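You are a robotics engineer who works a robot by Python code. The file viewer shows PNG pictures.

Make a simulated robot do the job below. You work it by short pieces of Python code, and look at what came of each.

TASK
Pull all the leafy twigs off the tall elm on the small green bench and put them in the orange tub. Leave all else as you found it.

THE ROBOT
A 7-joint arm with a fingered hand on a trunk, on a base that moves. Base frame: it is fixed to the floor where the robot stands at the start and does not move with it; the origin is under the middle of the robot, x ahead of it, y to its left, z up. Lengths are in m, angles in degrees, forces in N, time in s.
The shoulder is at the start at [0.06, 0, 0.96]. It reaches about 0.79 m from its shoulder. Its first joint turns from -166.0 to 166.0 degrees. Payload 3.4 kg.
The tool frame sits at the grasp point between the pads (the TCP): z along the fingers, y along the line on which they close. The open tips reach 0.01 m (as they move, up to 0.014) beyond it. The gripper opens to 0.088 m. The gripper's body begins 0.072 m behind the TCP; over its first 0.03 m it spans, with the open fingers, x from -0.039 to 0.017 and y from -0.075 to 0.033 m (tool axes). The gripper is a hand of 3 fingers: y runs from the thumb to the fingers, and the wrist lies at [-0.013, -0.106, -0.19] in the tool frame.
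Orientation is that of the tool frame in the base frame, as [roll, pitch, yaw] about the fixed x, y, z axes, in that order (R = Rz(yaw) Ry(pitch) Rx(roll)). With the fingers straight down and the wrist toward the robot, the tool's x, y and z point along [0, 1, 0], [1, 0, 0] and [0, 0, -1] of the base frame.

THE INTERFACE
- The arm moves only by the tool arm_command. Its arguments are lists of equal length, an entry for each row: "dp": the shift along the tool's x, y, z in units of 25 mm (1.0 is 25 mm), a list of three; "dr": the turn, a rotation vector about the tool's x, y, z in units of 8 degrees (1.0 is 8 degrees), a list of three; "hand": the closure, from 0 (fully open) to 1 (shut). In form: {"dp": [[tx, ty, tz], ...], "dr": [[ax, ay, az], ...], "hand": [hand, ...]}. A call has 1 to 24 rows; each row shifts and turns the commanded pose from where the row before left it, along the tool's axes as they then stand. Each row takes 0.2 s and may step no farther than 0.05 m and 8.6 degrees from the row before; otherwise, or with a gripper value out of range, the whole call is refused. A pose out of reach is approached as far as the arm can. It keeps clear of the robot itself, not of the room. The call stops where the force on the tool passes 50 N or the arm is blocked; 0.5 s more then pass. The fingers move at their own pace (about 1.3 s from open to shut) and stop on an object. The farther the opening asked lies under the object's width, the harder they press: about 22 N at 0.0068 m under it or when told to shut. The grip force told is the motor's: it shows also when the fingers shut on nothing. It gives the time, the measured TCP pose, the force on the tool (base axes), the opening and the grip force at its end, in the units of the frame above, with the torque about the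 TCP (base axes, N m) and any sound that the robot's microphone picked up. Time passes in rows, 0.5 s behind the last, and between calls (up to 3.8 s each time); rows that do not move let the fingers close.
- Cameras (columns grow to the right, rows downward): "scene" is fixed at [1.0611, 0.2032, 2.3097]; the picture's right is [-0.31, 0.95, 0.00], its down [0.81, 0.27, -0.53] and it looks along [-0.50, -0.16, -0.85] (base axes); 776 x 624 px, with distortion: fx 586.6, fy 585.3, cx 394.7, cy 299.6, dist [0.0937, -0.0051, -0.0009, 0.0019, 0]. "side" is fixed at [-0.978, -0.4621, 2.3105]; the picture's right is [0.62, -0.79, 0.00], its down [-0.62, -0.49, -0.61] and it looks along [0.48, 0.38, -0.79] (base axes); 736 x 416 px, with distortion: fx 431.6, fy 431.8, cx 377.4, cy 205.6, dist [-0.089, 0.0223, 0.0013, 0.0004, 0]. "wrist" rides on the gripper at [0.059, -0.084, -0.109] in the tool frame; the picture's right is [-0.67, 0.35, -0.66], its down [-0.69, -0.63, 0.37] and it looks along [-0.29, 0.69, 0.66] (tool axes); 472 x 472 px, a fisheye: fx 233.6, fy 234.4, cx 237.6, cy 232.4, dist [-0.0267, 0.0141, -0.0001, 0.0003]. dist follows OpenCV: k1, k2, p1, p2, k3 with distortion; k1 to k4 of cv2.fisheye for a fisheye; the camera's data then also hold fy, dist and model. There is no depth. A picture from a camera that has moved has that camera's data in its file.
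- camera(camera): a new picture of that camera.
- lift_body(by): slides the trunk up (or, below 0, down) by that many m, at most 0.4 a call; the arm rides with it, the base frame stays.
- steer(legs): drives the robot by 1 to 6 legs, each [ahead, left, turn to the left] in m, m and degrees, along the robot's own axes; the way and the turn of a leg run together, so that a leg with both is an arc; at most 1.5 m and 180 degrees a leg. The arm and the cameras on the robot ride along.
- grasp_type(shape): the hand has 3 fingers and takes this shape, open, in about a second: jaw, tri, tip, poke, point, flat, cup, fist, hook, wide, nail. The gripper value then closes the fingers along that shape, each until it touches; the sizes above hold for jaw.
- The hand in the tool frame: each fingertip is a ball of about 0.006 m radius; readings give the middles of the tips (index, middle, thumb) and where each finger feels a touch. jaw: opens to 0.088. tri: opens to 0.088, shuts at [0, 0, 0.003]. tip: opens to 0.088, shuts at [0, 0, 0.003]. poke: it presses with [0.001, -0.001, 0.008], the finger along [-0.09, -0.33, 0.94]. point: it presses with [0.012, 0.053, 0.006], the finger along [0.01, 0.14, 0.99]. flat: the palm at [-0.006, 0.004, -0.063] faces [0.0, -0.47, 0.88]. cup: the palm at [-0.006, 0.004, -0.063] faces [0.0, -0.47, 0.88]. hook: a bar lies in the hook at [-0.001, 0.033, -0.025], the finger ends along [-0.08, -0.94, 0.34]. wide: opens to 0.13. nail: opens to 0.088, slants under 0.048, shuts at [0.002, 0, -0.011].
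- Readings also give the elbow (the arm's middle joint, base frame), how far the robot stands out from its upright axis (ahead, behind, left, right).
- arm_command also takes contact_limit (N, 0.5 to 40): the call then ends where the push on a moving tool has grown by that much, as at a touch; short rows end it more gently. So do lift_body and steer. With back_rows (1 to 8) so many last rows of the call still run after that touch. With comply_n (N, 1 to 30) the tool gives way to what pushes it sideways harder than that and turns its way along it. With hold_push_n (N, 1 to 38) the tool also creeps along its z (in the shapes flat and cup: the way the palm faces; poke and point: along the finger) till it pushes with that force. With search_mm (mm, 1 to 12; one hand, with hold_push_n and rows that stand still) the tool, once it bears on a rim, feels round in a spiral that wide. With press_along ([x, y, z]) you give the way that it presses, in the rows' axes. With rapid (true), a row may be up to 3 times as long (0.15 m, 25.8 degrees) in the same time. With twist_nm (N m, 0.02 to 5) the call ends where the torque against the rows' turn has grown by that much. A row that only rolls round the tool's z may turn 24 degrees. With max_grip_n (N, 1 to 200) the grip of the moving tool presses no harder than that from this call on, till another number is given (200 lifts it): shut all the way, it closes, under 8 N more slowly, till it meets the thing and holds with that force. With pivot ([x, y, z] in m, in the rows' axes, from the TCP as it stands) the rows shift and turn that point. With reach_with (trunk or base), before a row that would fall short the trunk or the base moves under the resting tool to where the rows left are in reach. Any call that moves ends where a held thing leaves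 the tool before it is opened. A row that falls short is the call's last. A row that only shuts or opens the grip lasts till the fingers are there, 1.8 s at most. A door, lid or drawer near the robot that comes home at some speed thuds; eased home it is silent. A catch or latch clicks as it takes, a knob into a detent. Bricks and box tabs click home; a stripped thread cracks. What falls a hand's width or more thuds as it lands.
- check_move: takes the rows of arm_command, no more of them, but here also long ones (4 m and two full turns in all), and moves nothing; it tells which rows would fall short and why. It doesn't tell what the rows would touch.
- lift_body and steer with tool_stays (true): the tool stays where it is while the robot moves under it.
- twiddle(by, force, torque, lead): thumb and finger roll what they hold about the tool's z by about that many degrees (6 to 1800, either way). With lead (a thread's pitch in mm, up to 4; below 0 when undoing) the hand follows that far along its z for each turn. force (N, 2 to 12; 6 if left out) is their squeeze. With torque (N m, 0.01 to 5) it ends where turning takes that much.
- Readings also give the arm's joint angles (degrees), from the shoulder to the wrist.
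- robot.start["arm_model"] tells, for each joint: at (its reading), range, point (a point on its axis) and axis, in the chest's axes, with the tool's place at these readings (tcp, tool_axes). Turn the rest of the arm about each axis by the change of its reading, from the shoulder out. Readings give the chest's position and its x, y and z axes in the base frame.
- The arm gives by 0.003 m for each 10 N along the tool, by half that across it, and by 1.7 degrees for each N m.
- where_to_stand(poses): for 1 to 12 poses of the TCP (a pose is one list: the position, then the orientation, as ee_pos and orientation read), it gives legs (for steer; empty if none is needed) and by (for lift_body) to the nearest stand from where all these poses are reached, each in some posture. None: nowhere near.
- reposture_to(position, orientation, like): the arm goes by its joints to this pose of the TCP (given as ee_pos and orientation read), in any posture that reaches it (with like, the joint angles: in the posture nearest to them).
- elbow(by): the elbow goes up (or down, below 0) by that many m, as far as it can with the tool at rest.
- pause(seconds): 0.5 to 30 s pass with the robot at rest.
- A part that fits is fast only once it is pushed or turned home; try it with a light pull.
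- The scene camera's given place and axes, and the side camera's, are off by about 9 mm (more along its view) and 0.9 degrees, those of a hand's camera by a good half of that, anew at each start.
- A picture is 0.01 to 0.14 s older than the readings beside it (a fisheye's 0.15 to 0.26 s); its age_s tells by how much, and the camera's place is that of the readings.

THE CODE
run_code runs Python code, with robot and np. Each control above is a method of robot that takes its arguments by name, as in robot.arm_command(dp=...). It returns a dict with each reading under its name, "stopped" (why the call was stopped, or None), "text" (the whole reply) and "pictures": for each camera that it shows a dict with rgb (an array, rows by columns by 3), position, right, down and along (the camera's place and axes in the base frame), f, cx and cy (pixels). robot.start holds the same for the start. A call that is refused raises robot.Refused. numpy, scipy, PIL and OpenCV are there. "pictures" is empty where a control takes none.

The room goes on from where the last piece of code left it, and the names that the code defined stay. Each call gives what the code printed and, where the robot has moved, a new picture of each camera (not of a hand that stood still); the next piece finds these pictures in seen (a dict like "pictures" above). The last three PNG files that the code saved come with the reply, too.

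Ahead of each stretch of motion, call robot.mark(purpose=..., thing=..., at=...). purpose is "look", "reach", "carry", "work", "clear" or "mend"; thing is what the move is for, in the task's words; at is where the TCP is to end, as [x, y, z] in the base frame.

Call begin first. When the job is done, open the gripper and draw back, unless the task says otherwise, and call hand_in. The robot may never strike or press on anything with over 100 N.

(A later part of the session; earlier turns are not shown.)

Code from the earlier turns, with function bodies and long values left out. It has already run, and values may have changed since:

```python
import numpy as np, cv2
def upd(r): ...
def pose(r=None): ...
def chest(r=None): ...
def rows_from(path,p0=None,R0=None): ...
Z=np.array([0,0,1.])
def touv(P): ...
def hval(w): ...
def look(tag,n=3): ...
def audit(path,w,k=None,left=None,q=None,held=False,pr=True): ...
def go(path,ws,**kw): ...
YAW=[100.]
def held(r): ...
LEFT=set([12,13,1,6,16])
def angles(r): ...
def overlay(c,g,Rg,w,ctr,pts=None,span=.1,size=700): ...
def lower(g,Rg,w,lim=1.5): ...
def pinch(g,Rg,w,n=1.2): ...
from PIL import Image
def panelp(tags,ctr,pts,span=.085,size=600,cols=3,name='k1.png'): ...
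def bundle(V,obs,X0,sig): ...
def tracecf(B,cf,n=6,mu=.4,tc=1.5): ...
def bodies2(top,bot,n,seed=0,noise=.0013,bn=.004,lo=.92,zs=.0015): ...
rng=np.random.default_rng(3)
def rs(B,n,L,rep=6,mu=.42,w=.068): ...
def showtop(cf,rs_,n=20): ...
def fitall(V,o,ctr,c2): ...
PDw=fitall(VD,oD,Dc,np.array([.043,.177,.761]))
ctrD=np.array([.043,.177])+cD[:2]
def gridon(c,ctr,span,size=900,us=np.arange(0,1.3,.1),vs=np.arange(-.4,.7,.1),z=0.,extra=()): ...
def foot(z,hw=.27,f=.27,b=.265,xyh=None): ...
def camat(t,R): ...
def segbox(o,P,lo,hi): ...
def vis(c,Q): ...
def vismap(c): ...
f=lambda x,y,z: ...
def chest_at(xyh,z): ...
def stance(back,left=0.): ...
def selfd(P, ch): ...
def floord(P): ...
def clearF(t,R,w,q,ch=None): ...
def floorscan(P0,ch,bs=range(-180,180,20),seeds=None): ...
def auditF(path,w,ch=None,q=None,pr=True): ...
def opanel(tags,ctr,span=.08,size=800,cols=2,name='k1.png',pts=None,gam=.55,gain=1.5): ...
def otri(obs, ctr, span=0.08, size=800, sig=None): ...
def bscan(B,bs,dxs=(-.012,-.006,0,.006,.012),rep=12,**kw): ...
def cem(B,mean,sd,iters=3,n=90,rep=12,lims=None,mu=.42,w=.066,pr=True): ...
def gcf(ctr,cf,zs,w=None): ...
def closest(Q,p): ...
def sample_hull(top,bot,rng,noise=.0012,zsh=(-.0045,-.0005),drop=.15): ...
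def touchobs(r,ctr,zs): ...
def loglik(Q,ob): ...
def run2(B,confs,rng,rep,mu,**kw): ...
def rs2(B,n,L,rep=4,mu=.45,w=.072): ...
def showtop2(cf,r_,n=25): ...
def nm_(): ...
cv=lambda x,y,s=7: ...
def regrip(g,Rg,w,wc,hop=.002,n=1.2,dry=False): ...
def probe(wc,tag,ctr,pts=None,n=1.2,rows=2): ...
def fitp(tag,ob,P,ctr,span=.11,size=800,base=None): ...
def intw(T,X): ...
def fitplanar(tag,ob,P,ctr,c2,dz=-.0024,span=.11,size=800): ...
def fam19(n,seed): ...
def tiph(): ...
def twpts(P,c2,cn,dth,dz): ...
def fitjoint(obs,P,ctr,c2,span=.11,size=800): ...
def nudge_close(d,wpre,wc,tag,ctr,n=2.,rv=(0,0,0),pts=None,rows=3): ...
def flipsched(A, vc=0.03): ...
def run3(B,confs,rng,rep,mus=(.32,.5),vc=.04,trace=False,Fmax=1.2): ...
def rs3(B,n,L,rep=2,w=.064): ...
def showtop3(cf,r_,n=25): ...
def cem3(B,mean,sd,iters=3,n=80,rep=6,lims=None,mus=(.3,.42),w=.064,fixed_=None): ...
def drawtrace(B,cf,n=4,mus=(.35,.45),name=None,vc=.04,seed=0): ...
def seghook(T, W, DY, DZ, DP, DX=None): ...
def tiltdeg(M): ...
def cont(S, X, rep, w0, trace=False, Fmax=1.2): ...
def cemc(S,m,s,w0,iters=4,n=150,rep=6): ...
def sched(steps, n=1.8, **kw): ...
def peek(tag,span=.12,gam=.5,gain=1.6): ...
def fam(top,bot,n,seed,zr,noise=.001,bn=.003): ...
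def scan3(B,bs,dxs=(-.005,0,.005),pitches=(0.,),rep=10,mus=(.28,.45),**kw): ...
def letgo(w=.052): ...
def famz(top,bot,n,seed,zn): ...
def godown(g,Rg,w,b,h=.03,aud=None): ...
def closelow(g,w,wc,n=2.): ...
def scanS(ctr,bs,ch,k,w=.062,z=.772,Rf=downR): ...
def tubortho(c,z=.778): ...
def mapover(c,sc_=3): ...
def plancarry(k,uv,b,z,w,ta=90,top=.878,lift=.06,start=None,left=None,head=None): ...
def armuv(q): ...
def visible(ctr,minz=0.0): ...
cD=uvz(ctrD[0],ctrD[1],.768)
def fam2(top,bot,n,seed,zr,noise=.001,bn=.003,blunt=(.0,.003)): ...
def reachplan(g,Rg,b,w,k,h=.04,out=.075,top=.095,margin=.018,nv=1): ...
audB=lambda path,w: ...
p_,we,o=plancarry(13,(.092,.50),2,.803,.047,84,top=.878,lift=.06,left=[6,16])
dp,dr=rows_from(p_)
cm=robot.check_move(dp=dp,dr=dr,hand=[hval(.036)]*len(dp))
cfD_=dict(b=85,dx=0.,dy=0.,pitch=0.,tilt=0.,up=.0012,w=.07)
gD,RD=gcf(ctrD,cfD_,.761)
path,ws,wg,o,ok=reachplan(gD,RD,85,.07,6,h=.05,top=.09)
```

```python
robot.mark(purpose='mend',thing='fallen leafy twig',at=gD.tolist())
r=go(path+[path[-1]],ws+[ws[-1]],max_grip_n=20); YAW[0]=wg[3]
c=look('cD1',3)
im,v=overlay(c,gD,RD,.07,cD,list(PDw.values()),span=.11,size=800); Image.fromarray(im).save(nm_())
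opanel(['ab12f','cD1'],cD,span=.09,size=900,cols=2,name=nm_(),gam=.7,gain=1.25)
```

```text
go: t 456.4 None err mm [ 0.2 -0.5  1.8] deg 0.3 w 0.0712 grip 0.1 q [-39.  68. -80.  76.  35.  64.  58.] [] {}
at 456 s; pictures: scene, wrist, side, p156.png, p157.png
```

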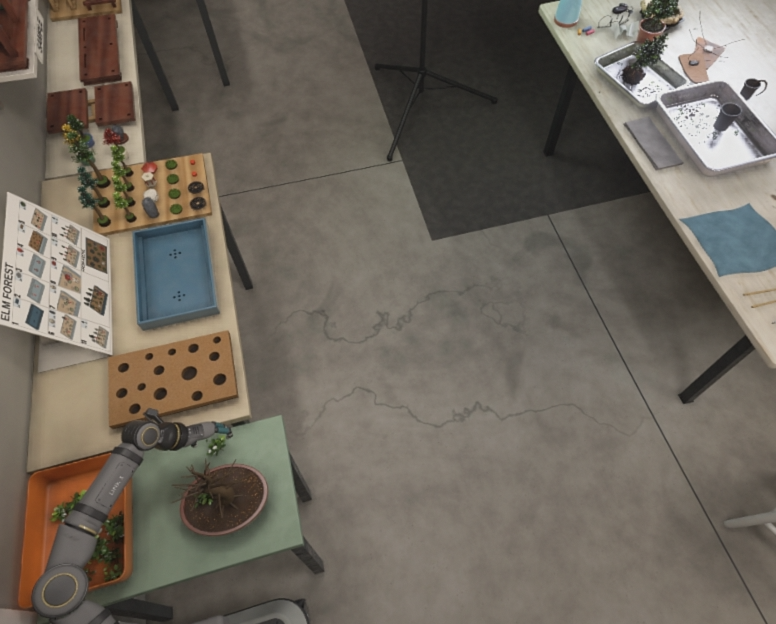

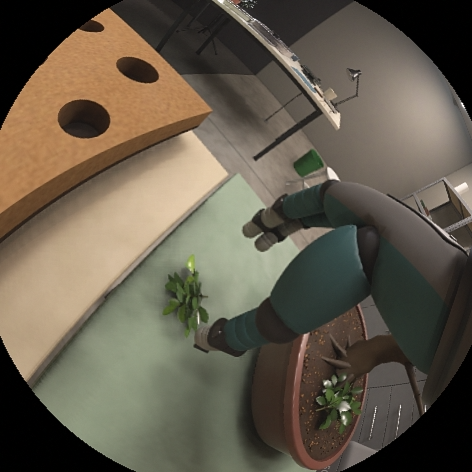

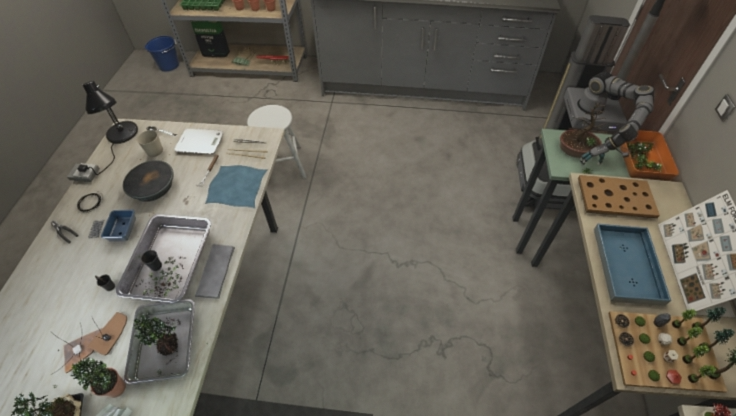

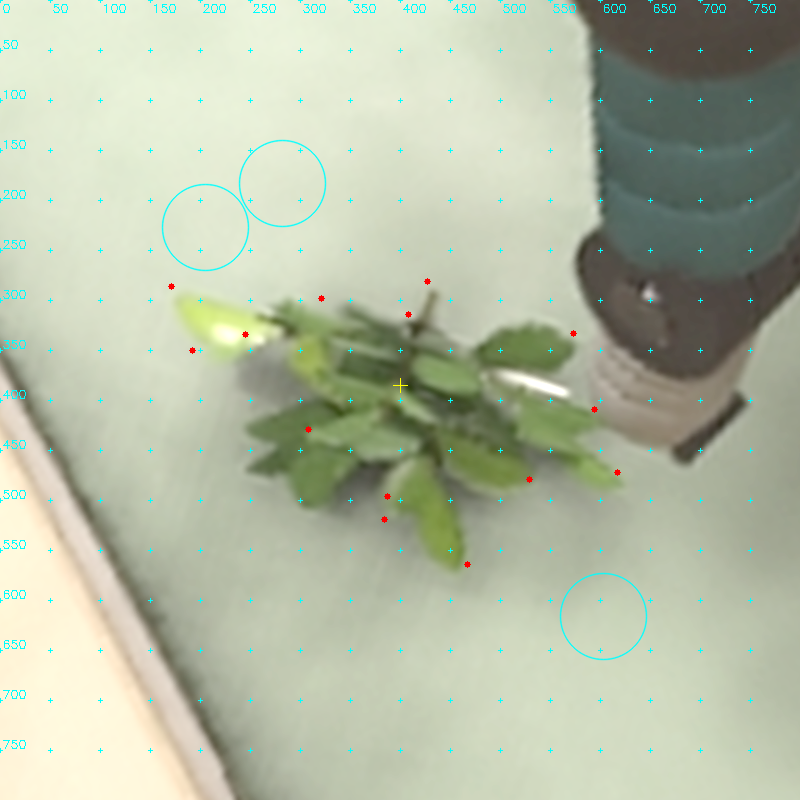

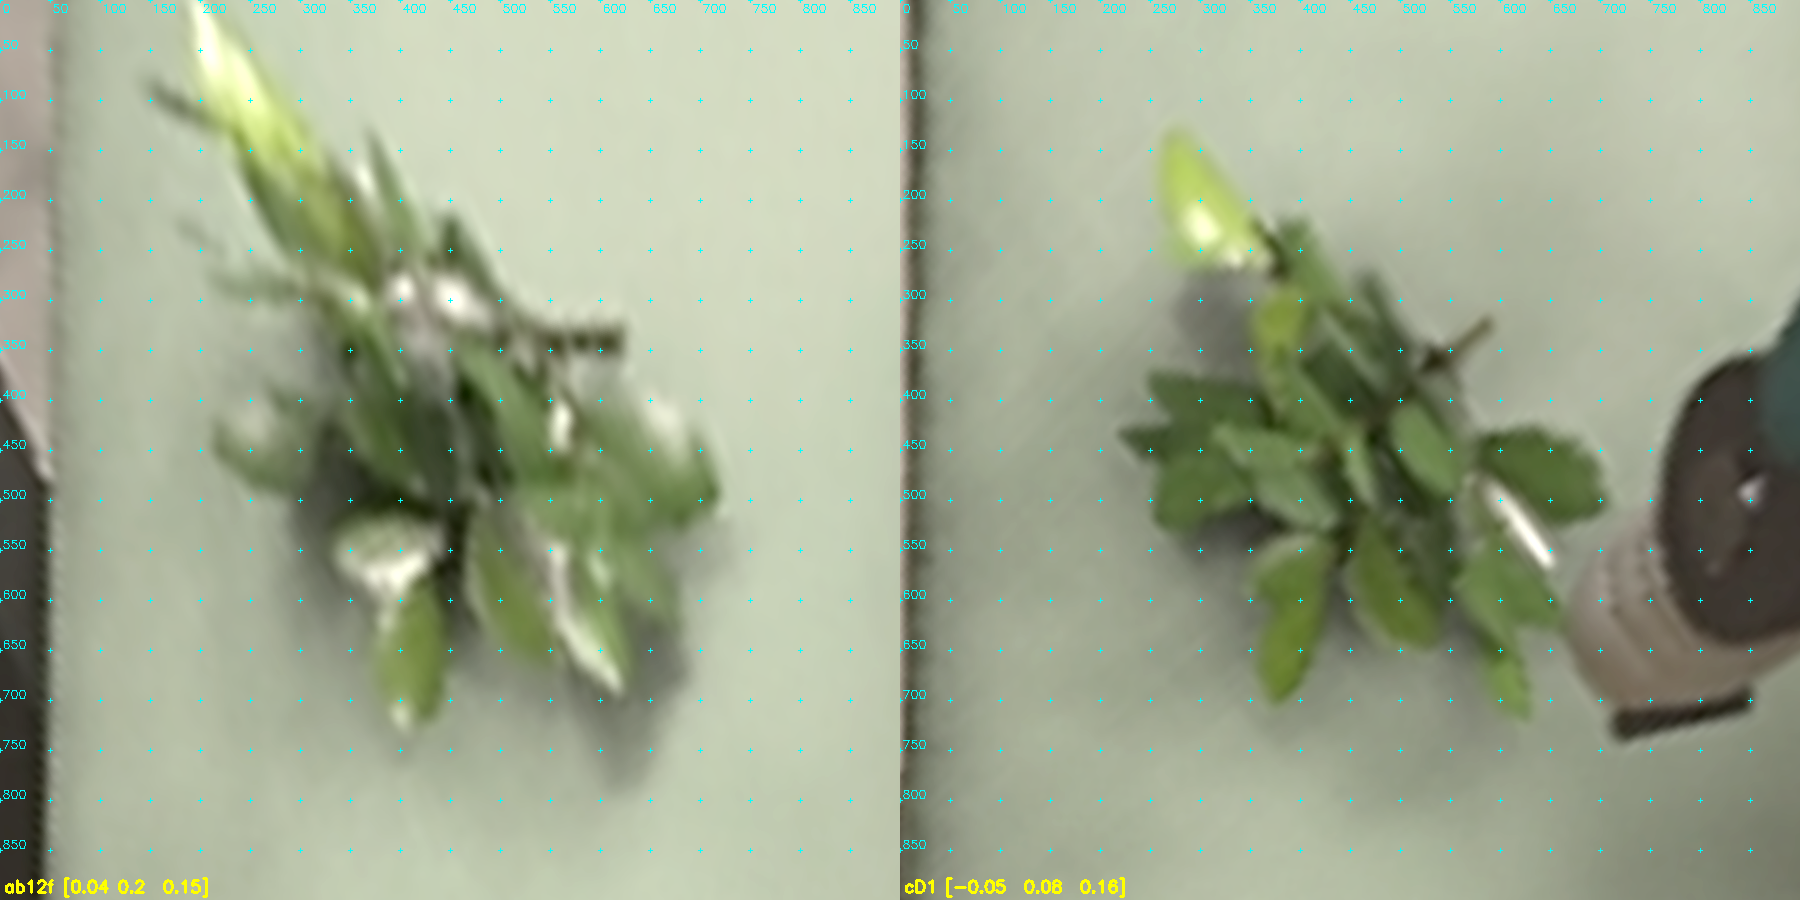

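```python
obsD={'cD1':dict(uptip=(275,130),up2=(275,265,12),rear2=(395,218),rear=(470,272),stalk=(590,320),hub=(545,358),big=(705,500),big2=(660,628),white=(625,718),lowmid=(530,648),low1=(378,703),low1b=(350,590),L1=(250,375),L2=(218,432),L3=(262,528),up3=(318,425,12),yl=(380,290,12)),
'ab12f':dict(uptip=(195,0),up2=(145,85),rear2=(370,130),rear=(450,215),stalk=(625,340),hub=(550,345),big=(720,495),big2=(675,625),white=(622,692),lowmid=(550,670),low1=(408,732),low1b=(335,555),L1=(262,385,12),L2=(212,430),L3=(250,485,14),up3=(215,280,12),yl=(300,170,20)),
'cC1':dict(uptip=(285,-10,14),up2=(270,90),rear2=(428,140),rear=(528,215),low1=(380,712),L1=(255,395),L2=(232,440),L3=(300,480,12),white=(625,660,12)),
'cB3':dict(rear2=(362,150),rear=(445,225),white=(618,700),lowmid=(580,710),low1=(470,770),big2=(700,650),L2=(205,460,12),L1=(215,425,12)),
'slip12c':dict(uptip=(120,10),up2=(90,130),rear2=(320,160),rear=(400,235),stalk=(645,375),big=(708,540),big2=(685,665),white=(590,708),low1=(435,755),L2=(165,465,12),L1=(205,440,12),up3=(95,280,12)),
'low12':dict(stalk=(635,355),big=(728,490),big2=(685,620),white=(625,660),lowmid=(565,680),low1=(425,748),rear2=(375,85),rear=(425,120),L2=(215,390,12),up3=(190,148,12))}
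PD2=otri(obsD,cD,span=.09,size=900,sig={'cD1':5,'ab12f':15,'cC1':20,'cB3':25,'slip12c':20,'low12':20})
```

```text
L1 [-20.8  -2.8   8.1] {'cD1': [-8, 42], 'ab12f': [-23, 10], 'cC1': [2, -6], 'cB3': [35, -7], 'slip12c': [17, -15]}
L2 [-23.6   1.8   8.9] {'cD1': [-2, 27], 'ab12f': [-4, 1], 'cC1': [0, -14], 'cB3': [8, -11], 'slip12c': [21, -6], 'low12': [-2, 16]}
L3 [-19.    9.4  10.8] {'cD1': [5, 0], 'ab12f': [-3, -2], 'cC1': [-14, 1]}
big [26.3  4.5  5.8] {'cD1': [1, 2], 'ab12f': [-3, 3], 'slip12c': [5, -9], 'low12': [-2, 1]}
big2 [22.2 16.9  5.5] {'cD1': [3, -1], 'ab12f': [1, 0], 'cB3': [3, 12], 'slip12c': [-11, -6], 'low12': [0, 0]}
hub [ 9.7 -9.4  6.9] {'cD1': [0, 0], 'ab12f': [0, 0]}
low1 [-5.6 22.8  1.6] {'cD1': [-1, -4], 'ab12f': [5, -5], 'cC1': [0, 2], 'cB3': [-5, 10], 'slip12c': [-2, 10], 'low12': [3, -10]}
low1b [-10.6  15.1   9.8] {'cD1': [-1, 1], 'ab12f': [1, -1]}
lowmid [ 9.1 19.   3.6] {'cD1': [-4, 7], 'ab12f': [0, -2], 'cB3': [9, 3], 'low12': [-3, -9]}
rear [  1.1 -14.3  12.6] {'cD1': [9, 2], 'ab12f': [-2, -2], 'cC1': [-26, -2], 'cB3': [-17, -18], 'slip12c': [3, 2], 'low12': [24, 43]}
rear2 [ -6.2 -21.2  12.6] {'cD1': [8, -16], 'ab12f': [2, 11], 'cC1': [-2, 0], 'cB3': [-12, -17], 'slip12c': [7, 4], 'low12': [-4, 4]}
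stalk [ 16.4 -16.4   2.2] {'cD1': [2, -4], 'ab12f': [-1, 0], 'slip12c': [-4, 3], 'low12': [2, 0]}
up2 [-23.2 -17.   18.4] {'cD1': [-37, -59], 'ab12f': [22, 8], 'cC1': [2, 9], 'slip12c': [-6, -23]}
up3 [-16.9   6.   22.7] {'cD1': [-1, 4], 'ab12f': [0, -5], 'slip12c': [6, 1], 'low12': [-4, 0]}
uptip [-20.  -24.5  19. ] {'cD1': [-1, -11], 'ab12f': [4, 0], 'cC1': [24, 17], 'slip12c': [-8, 3]}
white [16.7 27.3  9.3] {'cD1': [1, -2], 'ab12f': [-6, -8], 'cC1': [18, 20], 'cB3': [1, 2], 'slip12c': [1, 4], 'low12': [-3, -1]}
yl [-10.4  -8.5  19.3] {'cD1': [-1, 0], 'ab12f': [2, -1]}
{'cD1': [-2.0, 1.0], 'ab12f': [2.0, -12.0], 'cC1': [11.0, -19.0], 'cB3': [20.0, 18.0], 'slip12c': [-8.0, 19.0], 'low12': [11.0, -25.0]}
at 456 s; pictures: none, as the robot has not moved
```

```python
topD=np.array([touv(p)-[ctrD[0],ctrD[1],.761] for p in PD2.values()]+[[.008,.003,.016]])
botD=np.array([[-.008,.004,0],[0,.014,0],[.008,.002,0],[-.003,-.008,0.]])
BD2=fam2(topD,botD,12,4,(-.0025,.0005),noise=.0013)
bs=list(range(45,151,15))
dxs=(-.012,-.008,-.004,0,.004,.008,.012)
A1=scan3(BD2,bs,dxs=dxs,pitches=(0.,),rep=12,up=.0012,dz=0.,w=.072)
A2=scan3(BD2,bs,dxs=dxs,pitches=(0.,),rep=12,up=.0012,dz=.014,w1=.032,w2=.022,w=.072)
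for b,a1,a2 in zip(bs,A1,A2): print(b,a1.round(1),a2.round(1))
scanS(ctrD,[50,60,70,110,120,125,130,135],chest(),6,w=.066)
```

```text
45 [0.  0.  0.1 0.2 0.2 0.1 0. ] [0.  0.  0.4 0.5 0.7 0.2 0.2]
60 [0.  0.  0.2 0.4 0.2 0.1 0. ] [0.  0.  0.1 0.8 0.6 0.2 0.1]
75 [0.  0.2 0.5 0.5 0.3 0.  0. ] [0.  0.3 0.8 0.7 0.3 0.2 0.1]
90 [0.  0.2 0.6 0.7 0.5 0.  0. ] [0.  0.3 0.5 0.8 0.3 0.1 0. ]
105 [0.  0.1 0.6 0.6 0.4 0.  0. ] [0.  0.1 0.2 0.7 0.6 0.2 0. ]
120 [0.  0.  0.  0.2 0.2 0.1 0.2] [0.  0.1 0.2 0.4 0.7 0.2 0.1]
135 [0.  0.  0.  0.1 0.  0.  0.1] [0.  0.  0.1 0.2 0.2 0.2 0.1]
150 [0.  0.1 0.  0.2 0.1 0.  0. ] [0.  0.2 0.2 0.6 0.3 0.1 0. ]
  b 50 hand: wood 7 side -1 arm (8, 51, [-41, 57, -68, 96, 48, 31, 14])
  b 60 hand: wood 23 side 4 arm (24, 51, [-44, 67, -76, 93, 52, 41, 25])
  b 70 hand: wood 36 side 11 arm (30, 59, [-33, 51, -54, 88, 8, 40, 63])
  b 110 hand: wood 75 side 19 arm (30, 38, [-12, 57, -28, 59, -13, 77, 108])
  b 120 hand: wood 81 side 15 arm (30, 28, [-9, 63, -28, 48, -9, 87, 114])
  b 125 hand: wood 82 side 13 arm (30, 23, [-7, 66, -28, 42, -7, 92, 117])
  b 130 hand: wood 81 side 10 arm (30, 17, [-8, 73, -42, 33, 7, 98, 116])
  b 135 hand: wood 81 side 8 arm (13, 7, [-4, 80, -54, 19, 22, 108, 119])
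at 456 s; pictures: none, as the robot has not moved
```

```python
cfD=cem3(BD2,dict(b=86,dx=0,pitch=0,up=.0015,w1=.032,w2=.022,dz=.012,sy=0.,dp=0.),dict(b=12,dx=.003,pitch=3,up=.001,w1=.004,w2=.005,dz=.005,sy=.002,dp=4),iters=4,n=80,rep=8,lims=dict(b=(60,115),up=(.001,.02)),w=.07)
print(cfD)
print((run3(BD2,[cfD]*3,rng,12,(.28,.45))>0).mean())
drawtrace(BD2,cfD,n=3)
```

```text
0 mean 0.40 elite 0.73 {'b': (82.2, 13.2), 'dx': (0.0, 2.5), 'pitch': (0.6, 2.3), 'up': (1.3, 0.6), 'w1': (32.9, 3.5), 'w2': (22.8, 6.1), 'dz': (11.0, 4.0), 'sy': (1.2, 2.0), 'dp': (0.5, 4.4)}
1 mean 0.47 elite 0.77 {'b': (85.8, 11.6), 'dx': (0.3, 2.4), 'pitch': (0.4, 1.7), 'up': (1.4, 0.5), 'w1': (33.0, 3.2), 'w2': (22.1, 5.4), 'dz': (11.9, 2.9), 'sy': (1.3, 2.0), 'dp': (1.9, 4.0)}
2 mean 0.54 elite 0.77 {'b': (85.6, 10.9), 'dx': (0.7, 2.0), 'pitch': (1.3, 1.2), 'up': (1.4, 0.5), 'w1': (32.5, 2.7), 'w2': (22.3, 4.6), 'dz': (11.7, 3.0), 'sy': (1.4, 2.0), 'dp': (0.4, 3.6)}
3 mean 0.57 elite 0.83 {'b': (84.8, 10.5), 'dx': (0.5, 1.8), 'pitch': (0.9, 1.3), 'up': (1.6, 0.4), 'w1': (32.2, 2.9), 'w2': (23.5, 4.4), 'dz': (11.8, 2.1), 'sy': (0.6, 1.9), 'dp': (-0.0, 3.6)}
{'dy': 0.0, 'tilt': 0.0, 'pitch': 0.9462486493217926, 'up': 0.001581145385715993, 'w': 0.07, 'b': 84.81030162919838, 'dx': 0.000511909702594949, 'w1': 0.03220225207159856, 'w2': 0.023535039709075792, 'dz': 0.011815920567969486, 'sy': 0.0005991453506912953, 'dp': -0.03154756758654975}
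0.6111111111111112
at 456 s; pictures: p158.png
```

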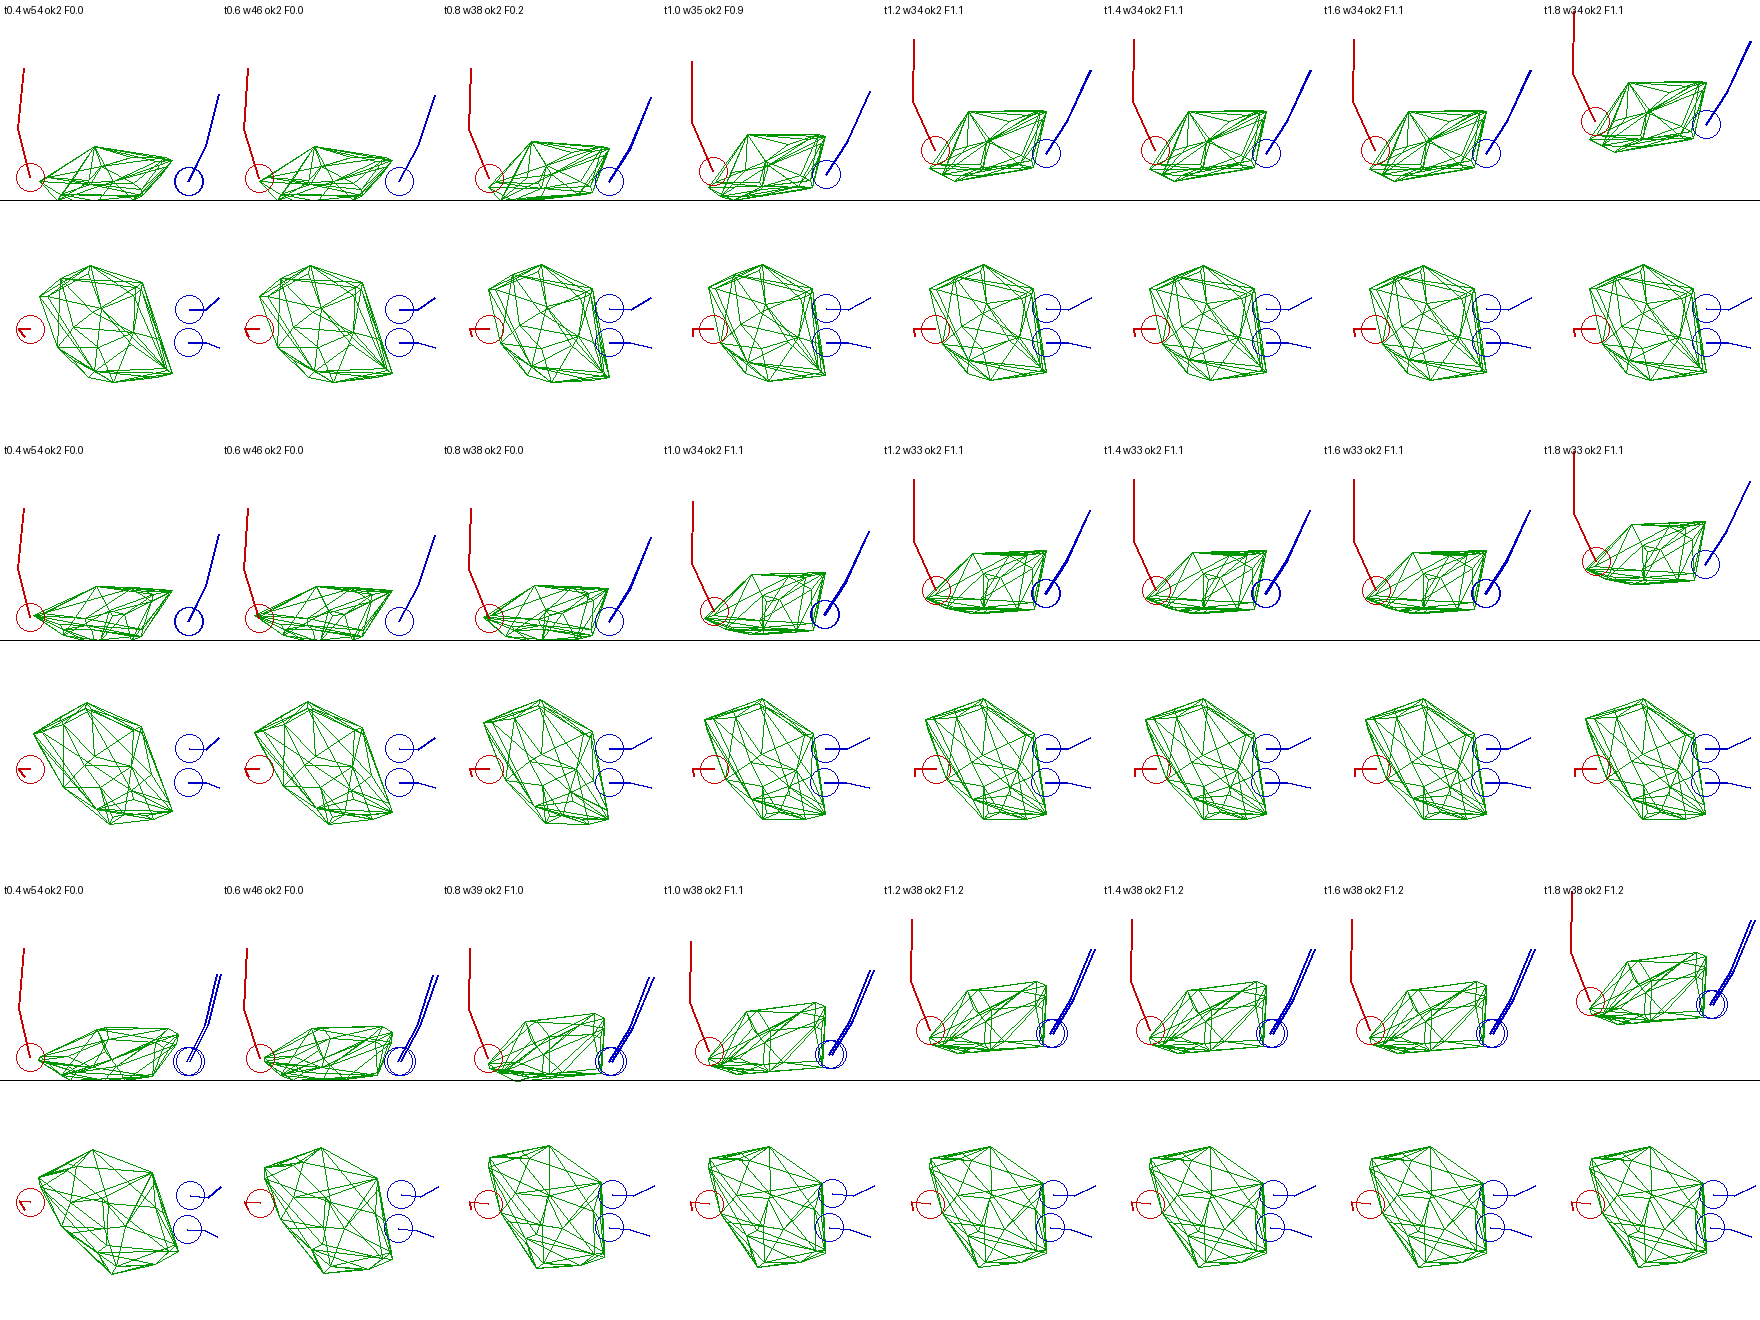

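```python
cfD_=dict(b=93,dx=-.001,dy=-.0025,pitch=-.5,tilt=0.,up=.0010,w=.068)
gD,RD=gcf(ctrD,cfD_,.761); print(touv(gD))
audB=lambda path,w: audit(path,w,6,left=[16])
r=godown(gD,RD,.07,93,h=.028,aud=audB)
if r and not r['stopped']:
    c=look('cD2',2)
    im,v=overlay(c,*pose(),r['grip_width'],cD,list(PD2.values()),span=.11,size=800); Image.fromarray(im).save(nm_())
```

```text
[0.0429 0.1795 0.7717]
rows 5 clear wood/leaf/room [0.059 0.087 0.003] at [0 4 4] ikerr 0.0001 jump 5 margin 43 [-37.  75. -78.  73.  37.  66.  69.]
go: t 458.8 None err mm [-2.6 -0.7 -0.9] deg 0.1 w 0.0712 grip 0.1 q [-36.  75. -77.  72.  36.  66.  70.] [] {}
tips [768.3 769.  769.3] None
at 459 s; pictures: scene, wrist, side, p159.png
```

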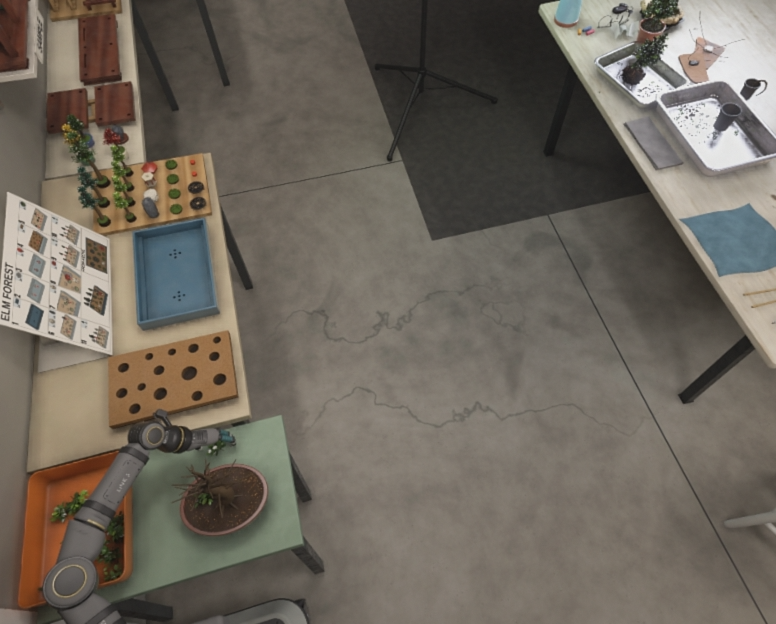

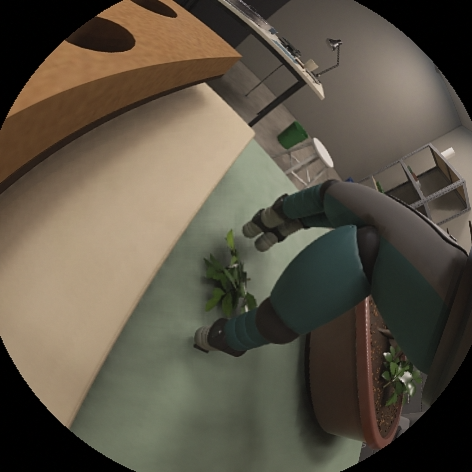

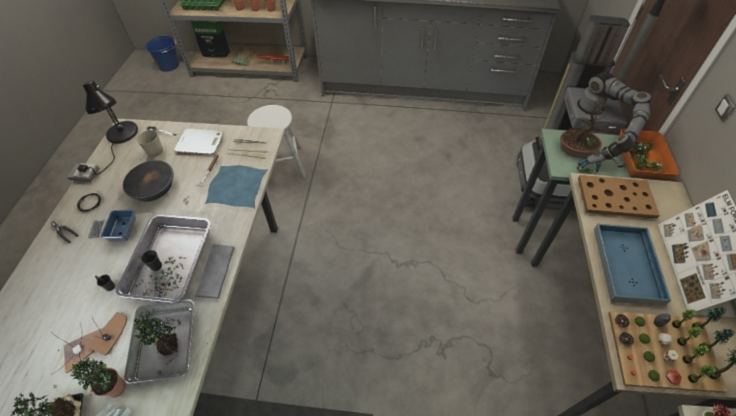

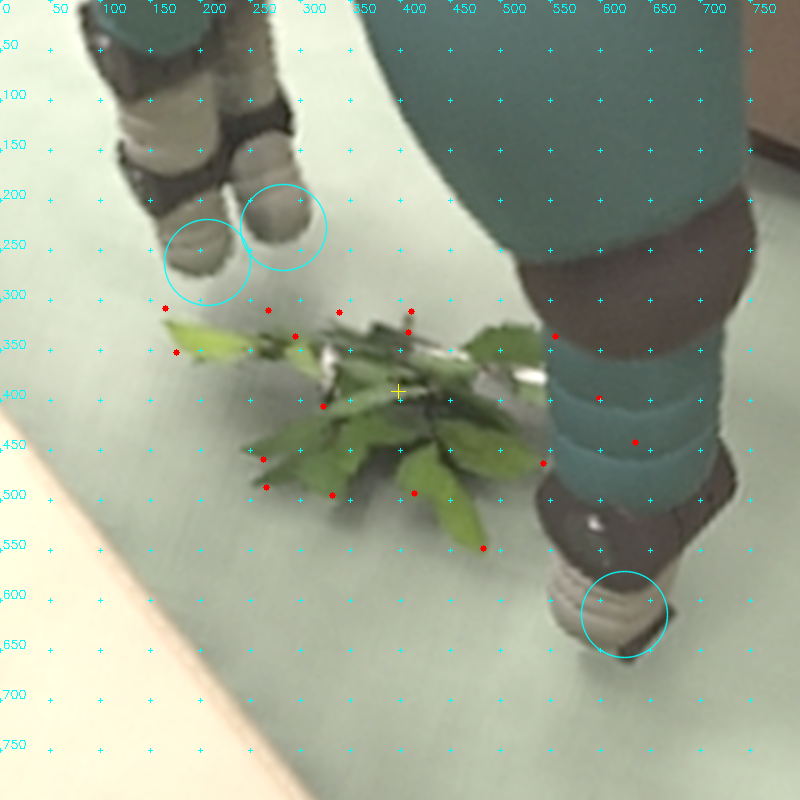

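```python
t,R=pose(); g=t.copy(); g[:2]=gD[:2]; g[2]-=.0003
r=closelow(g,.07,.031,2.)
c=look('cD3',2)
im,v=overlay(c,*pose(),r['grip_width'],cD,list(PD2.values()),span=.11,size=800); Image.fromarray(im).save(nm_())
```

```text
w 0.042 grip 1.6 F [-0.1, 0.22, 0.09] z 0.7725
   index {'p': [6.2, 23.0, 6.2], 'lat': 14, 'down': 31}
   middle None
   thumb {'p': [-0.8, -22.6, 3.2], 'lat': 0, 'down': 3}
[[0.0052, 0.0268, 0.0039], [-0.009, 0.0245, 0.0024], [-0.0009, -0.0289, 0.0028]] 461.5 None tips [768.8 770.3 769.4]
at 462 s; pictures: scene, wrist, side, p160.png
```

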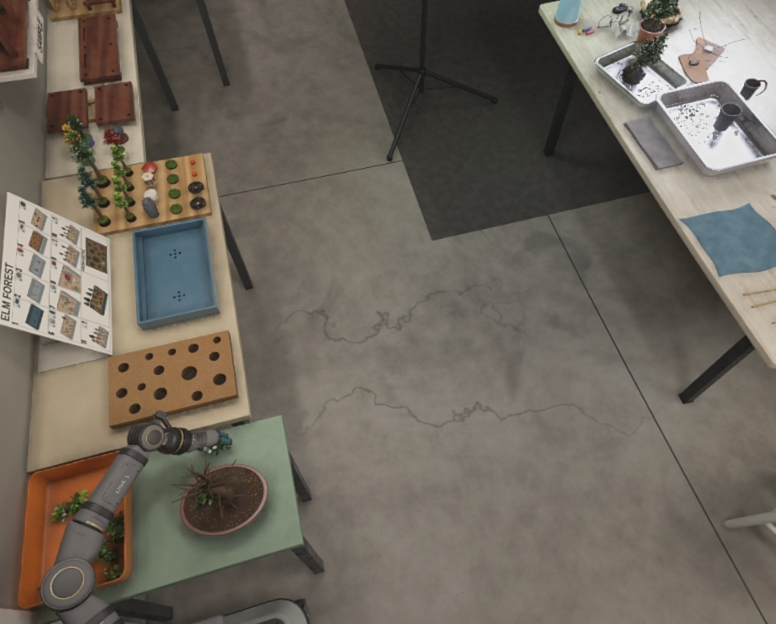

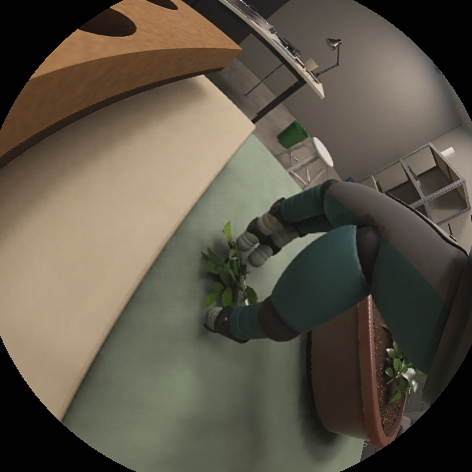

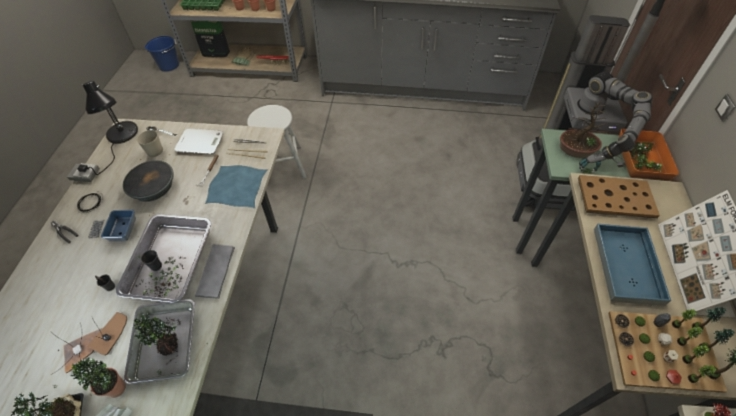

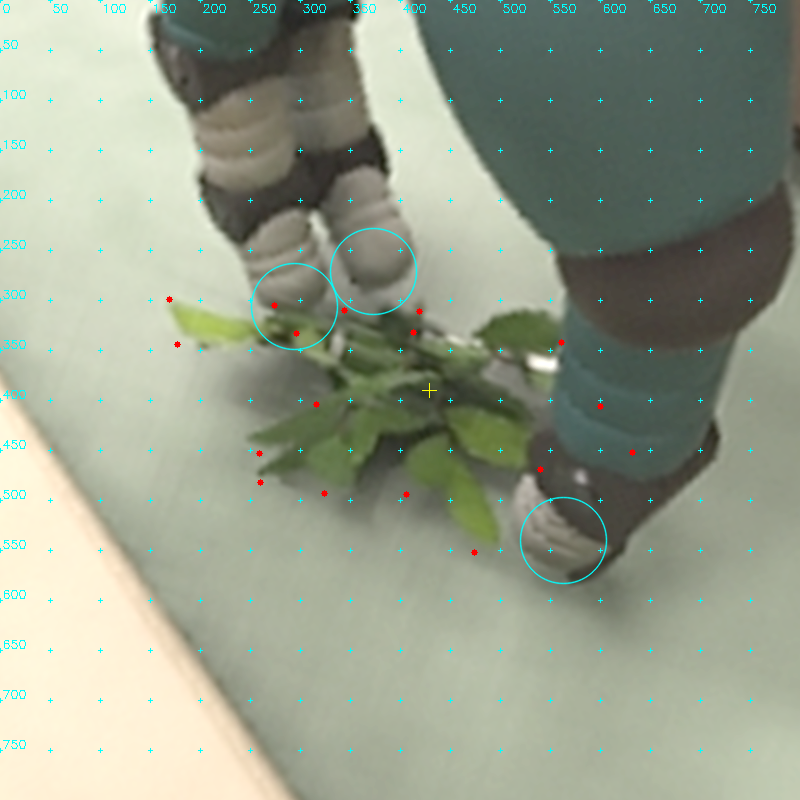

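```python
r=sched([(0,0,0,.028),(0,0,.003,.028),(0,0,.007,.028),(0,0,.012,.028)],n=2.)
c=look('cD4',2)
im,v=overlay(c,*pose(),r['grip_width'],cD+Z*.01,list(PD2.values()),span=.11,size=800); Image.fromarray(im).save(nm_())
```

```text
w 0.0289 grip 2.0 F None z 0.7825
   index {'p': [8.1, 20.4, 10.4], 'lat': 83, 'down': 86}
   middle None
   thumb None
[[0.0044, 0.02, 0.0031], [-0.0088, 0.0203, 0.0029], [0.0003, -0.0209, 0.0031]] 463.0 stopped in row 4: the held thing left the tool; the commanded pose is now the measured one tips [779.6 779.8 779.2]
at 463 s; pictures: scene, wrist, side, p161.png
```

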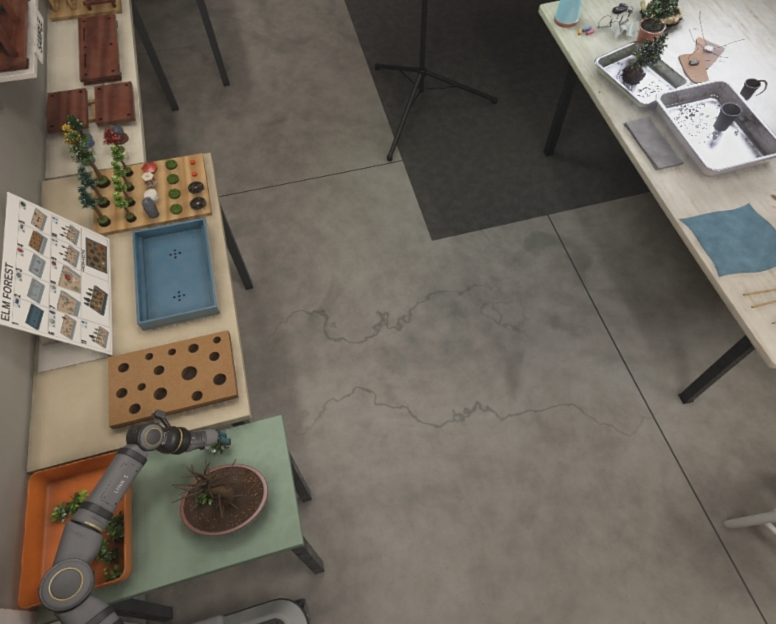

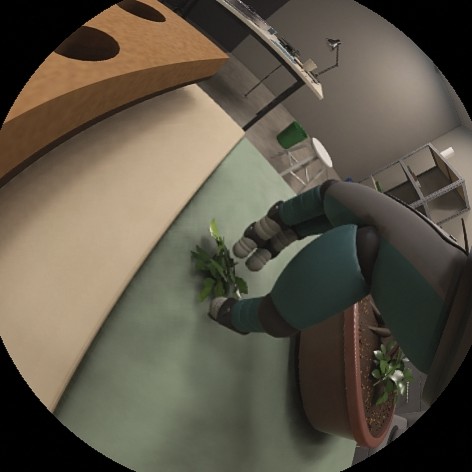

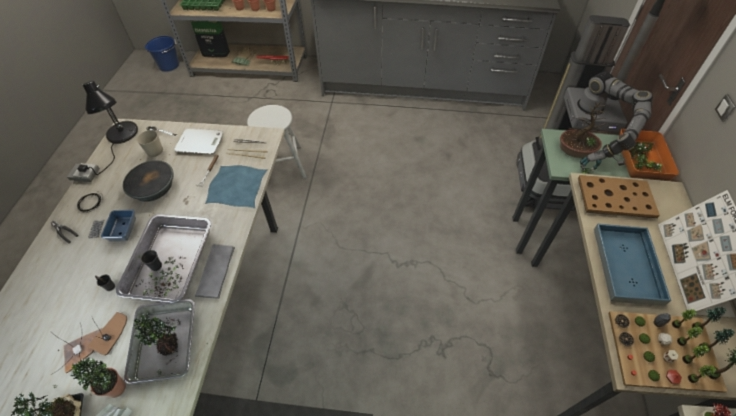

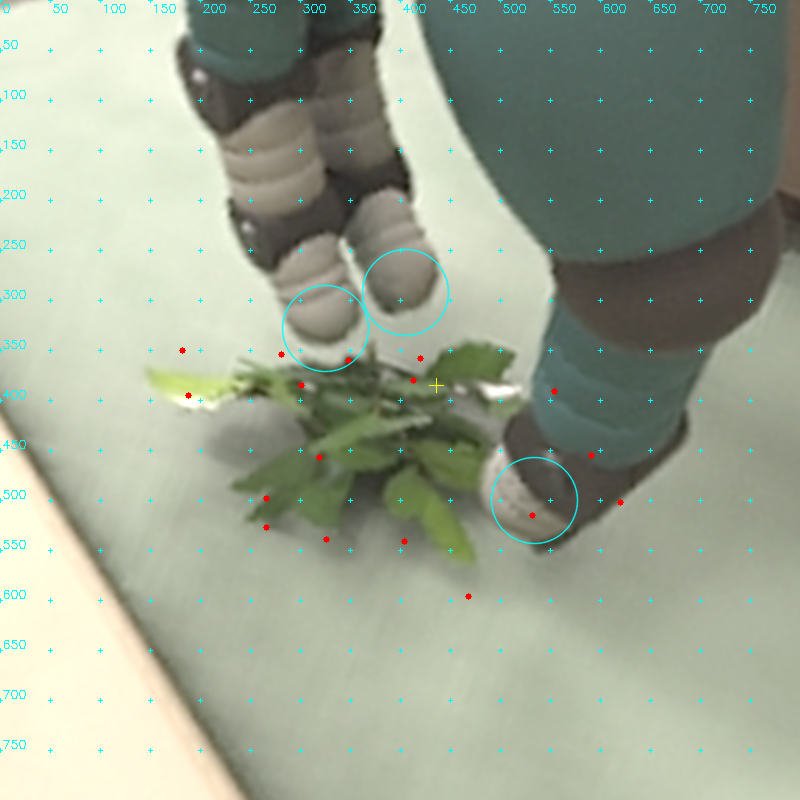

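```python
robot.mark(purpose='mend',thing='fallen leafy twig',at=gD.tolist())
r=upd(robot.arm_command(dp=[[0,0,0]]*3,dr=[[0,0,0]]*3,hand=[hval(.045),hval(.066),hval(.066)],max_grip_n=20)); angles(r)
c=look('cD5',3)
opanel(['cD2','cD3','cD4','cD5'],cD,span=.09,size=900,cols=2,name=nm_(),pts=PD2,gam=.7,gain=1.25)
```

```text
w 0.0667 grip 0.0 F [-0.01, 0.3, 0.2] z 0.7824
   index None
   middle None
   thumb None
at 465 s; pictures: scene, wrist, side, p162.png
```

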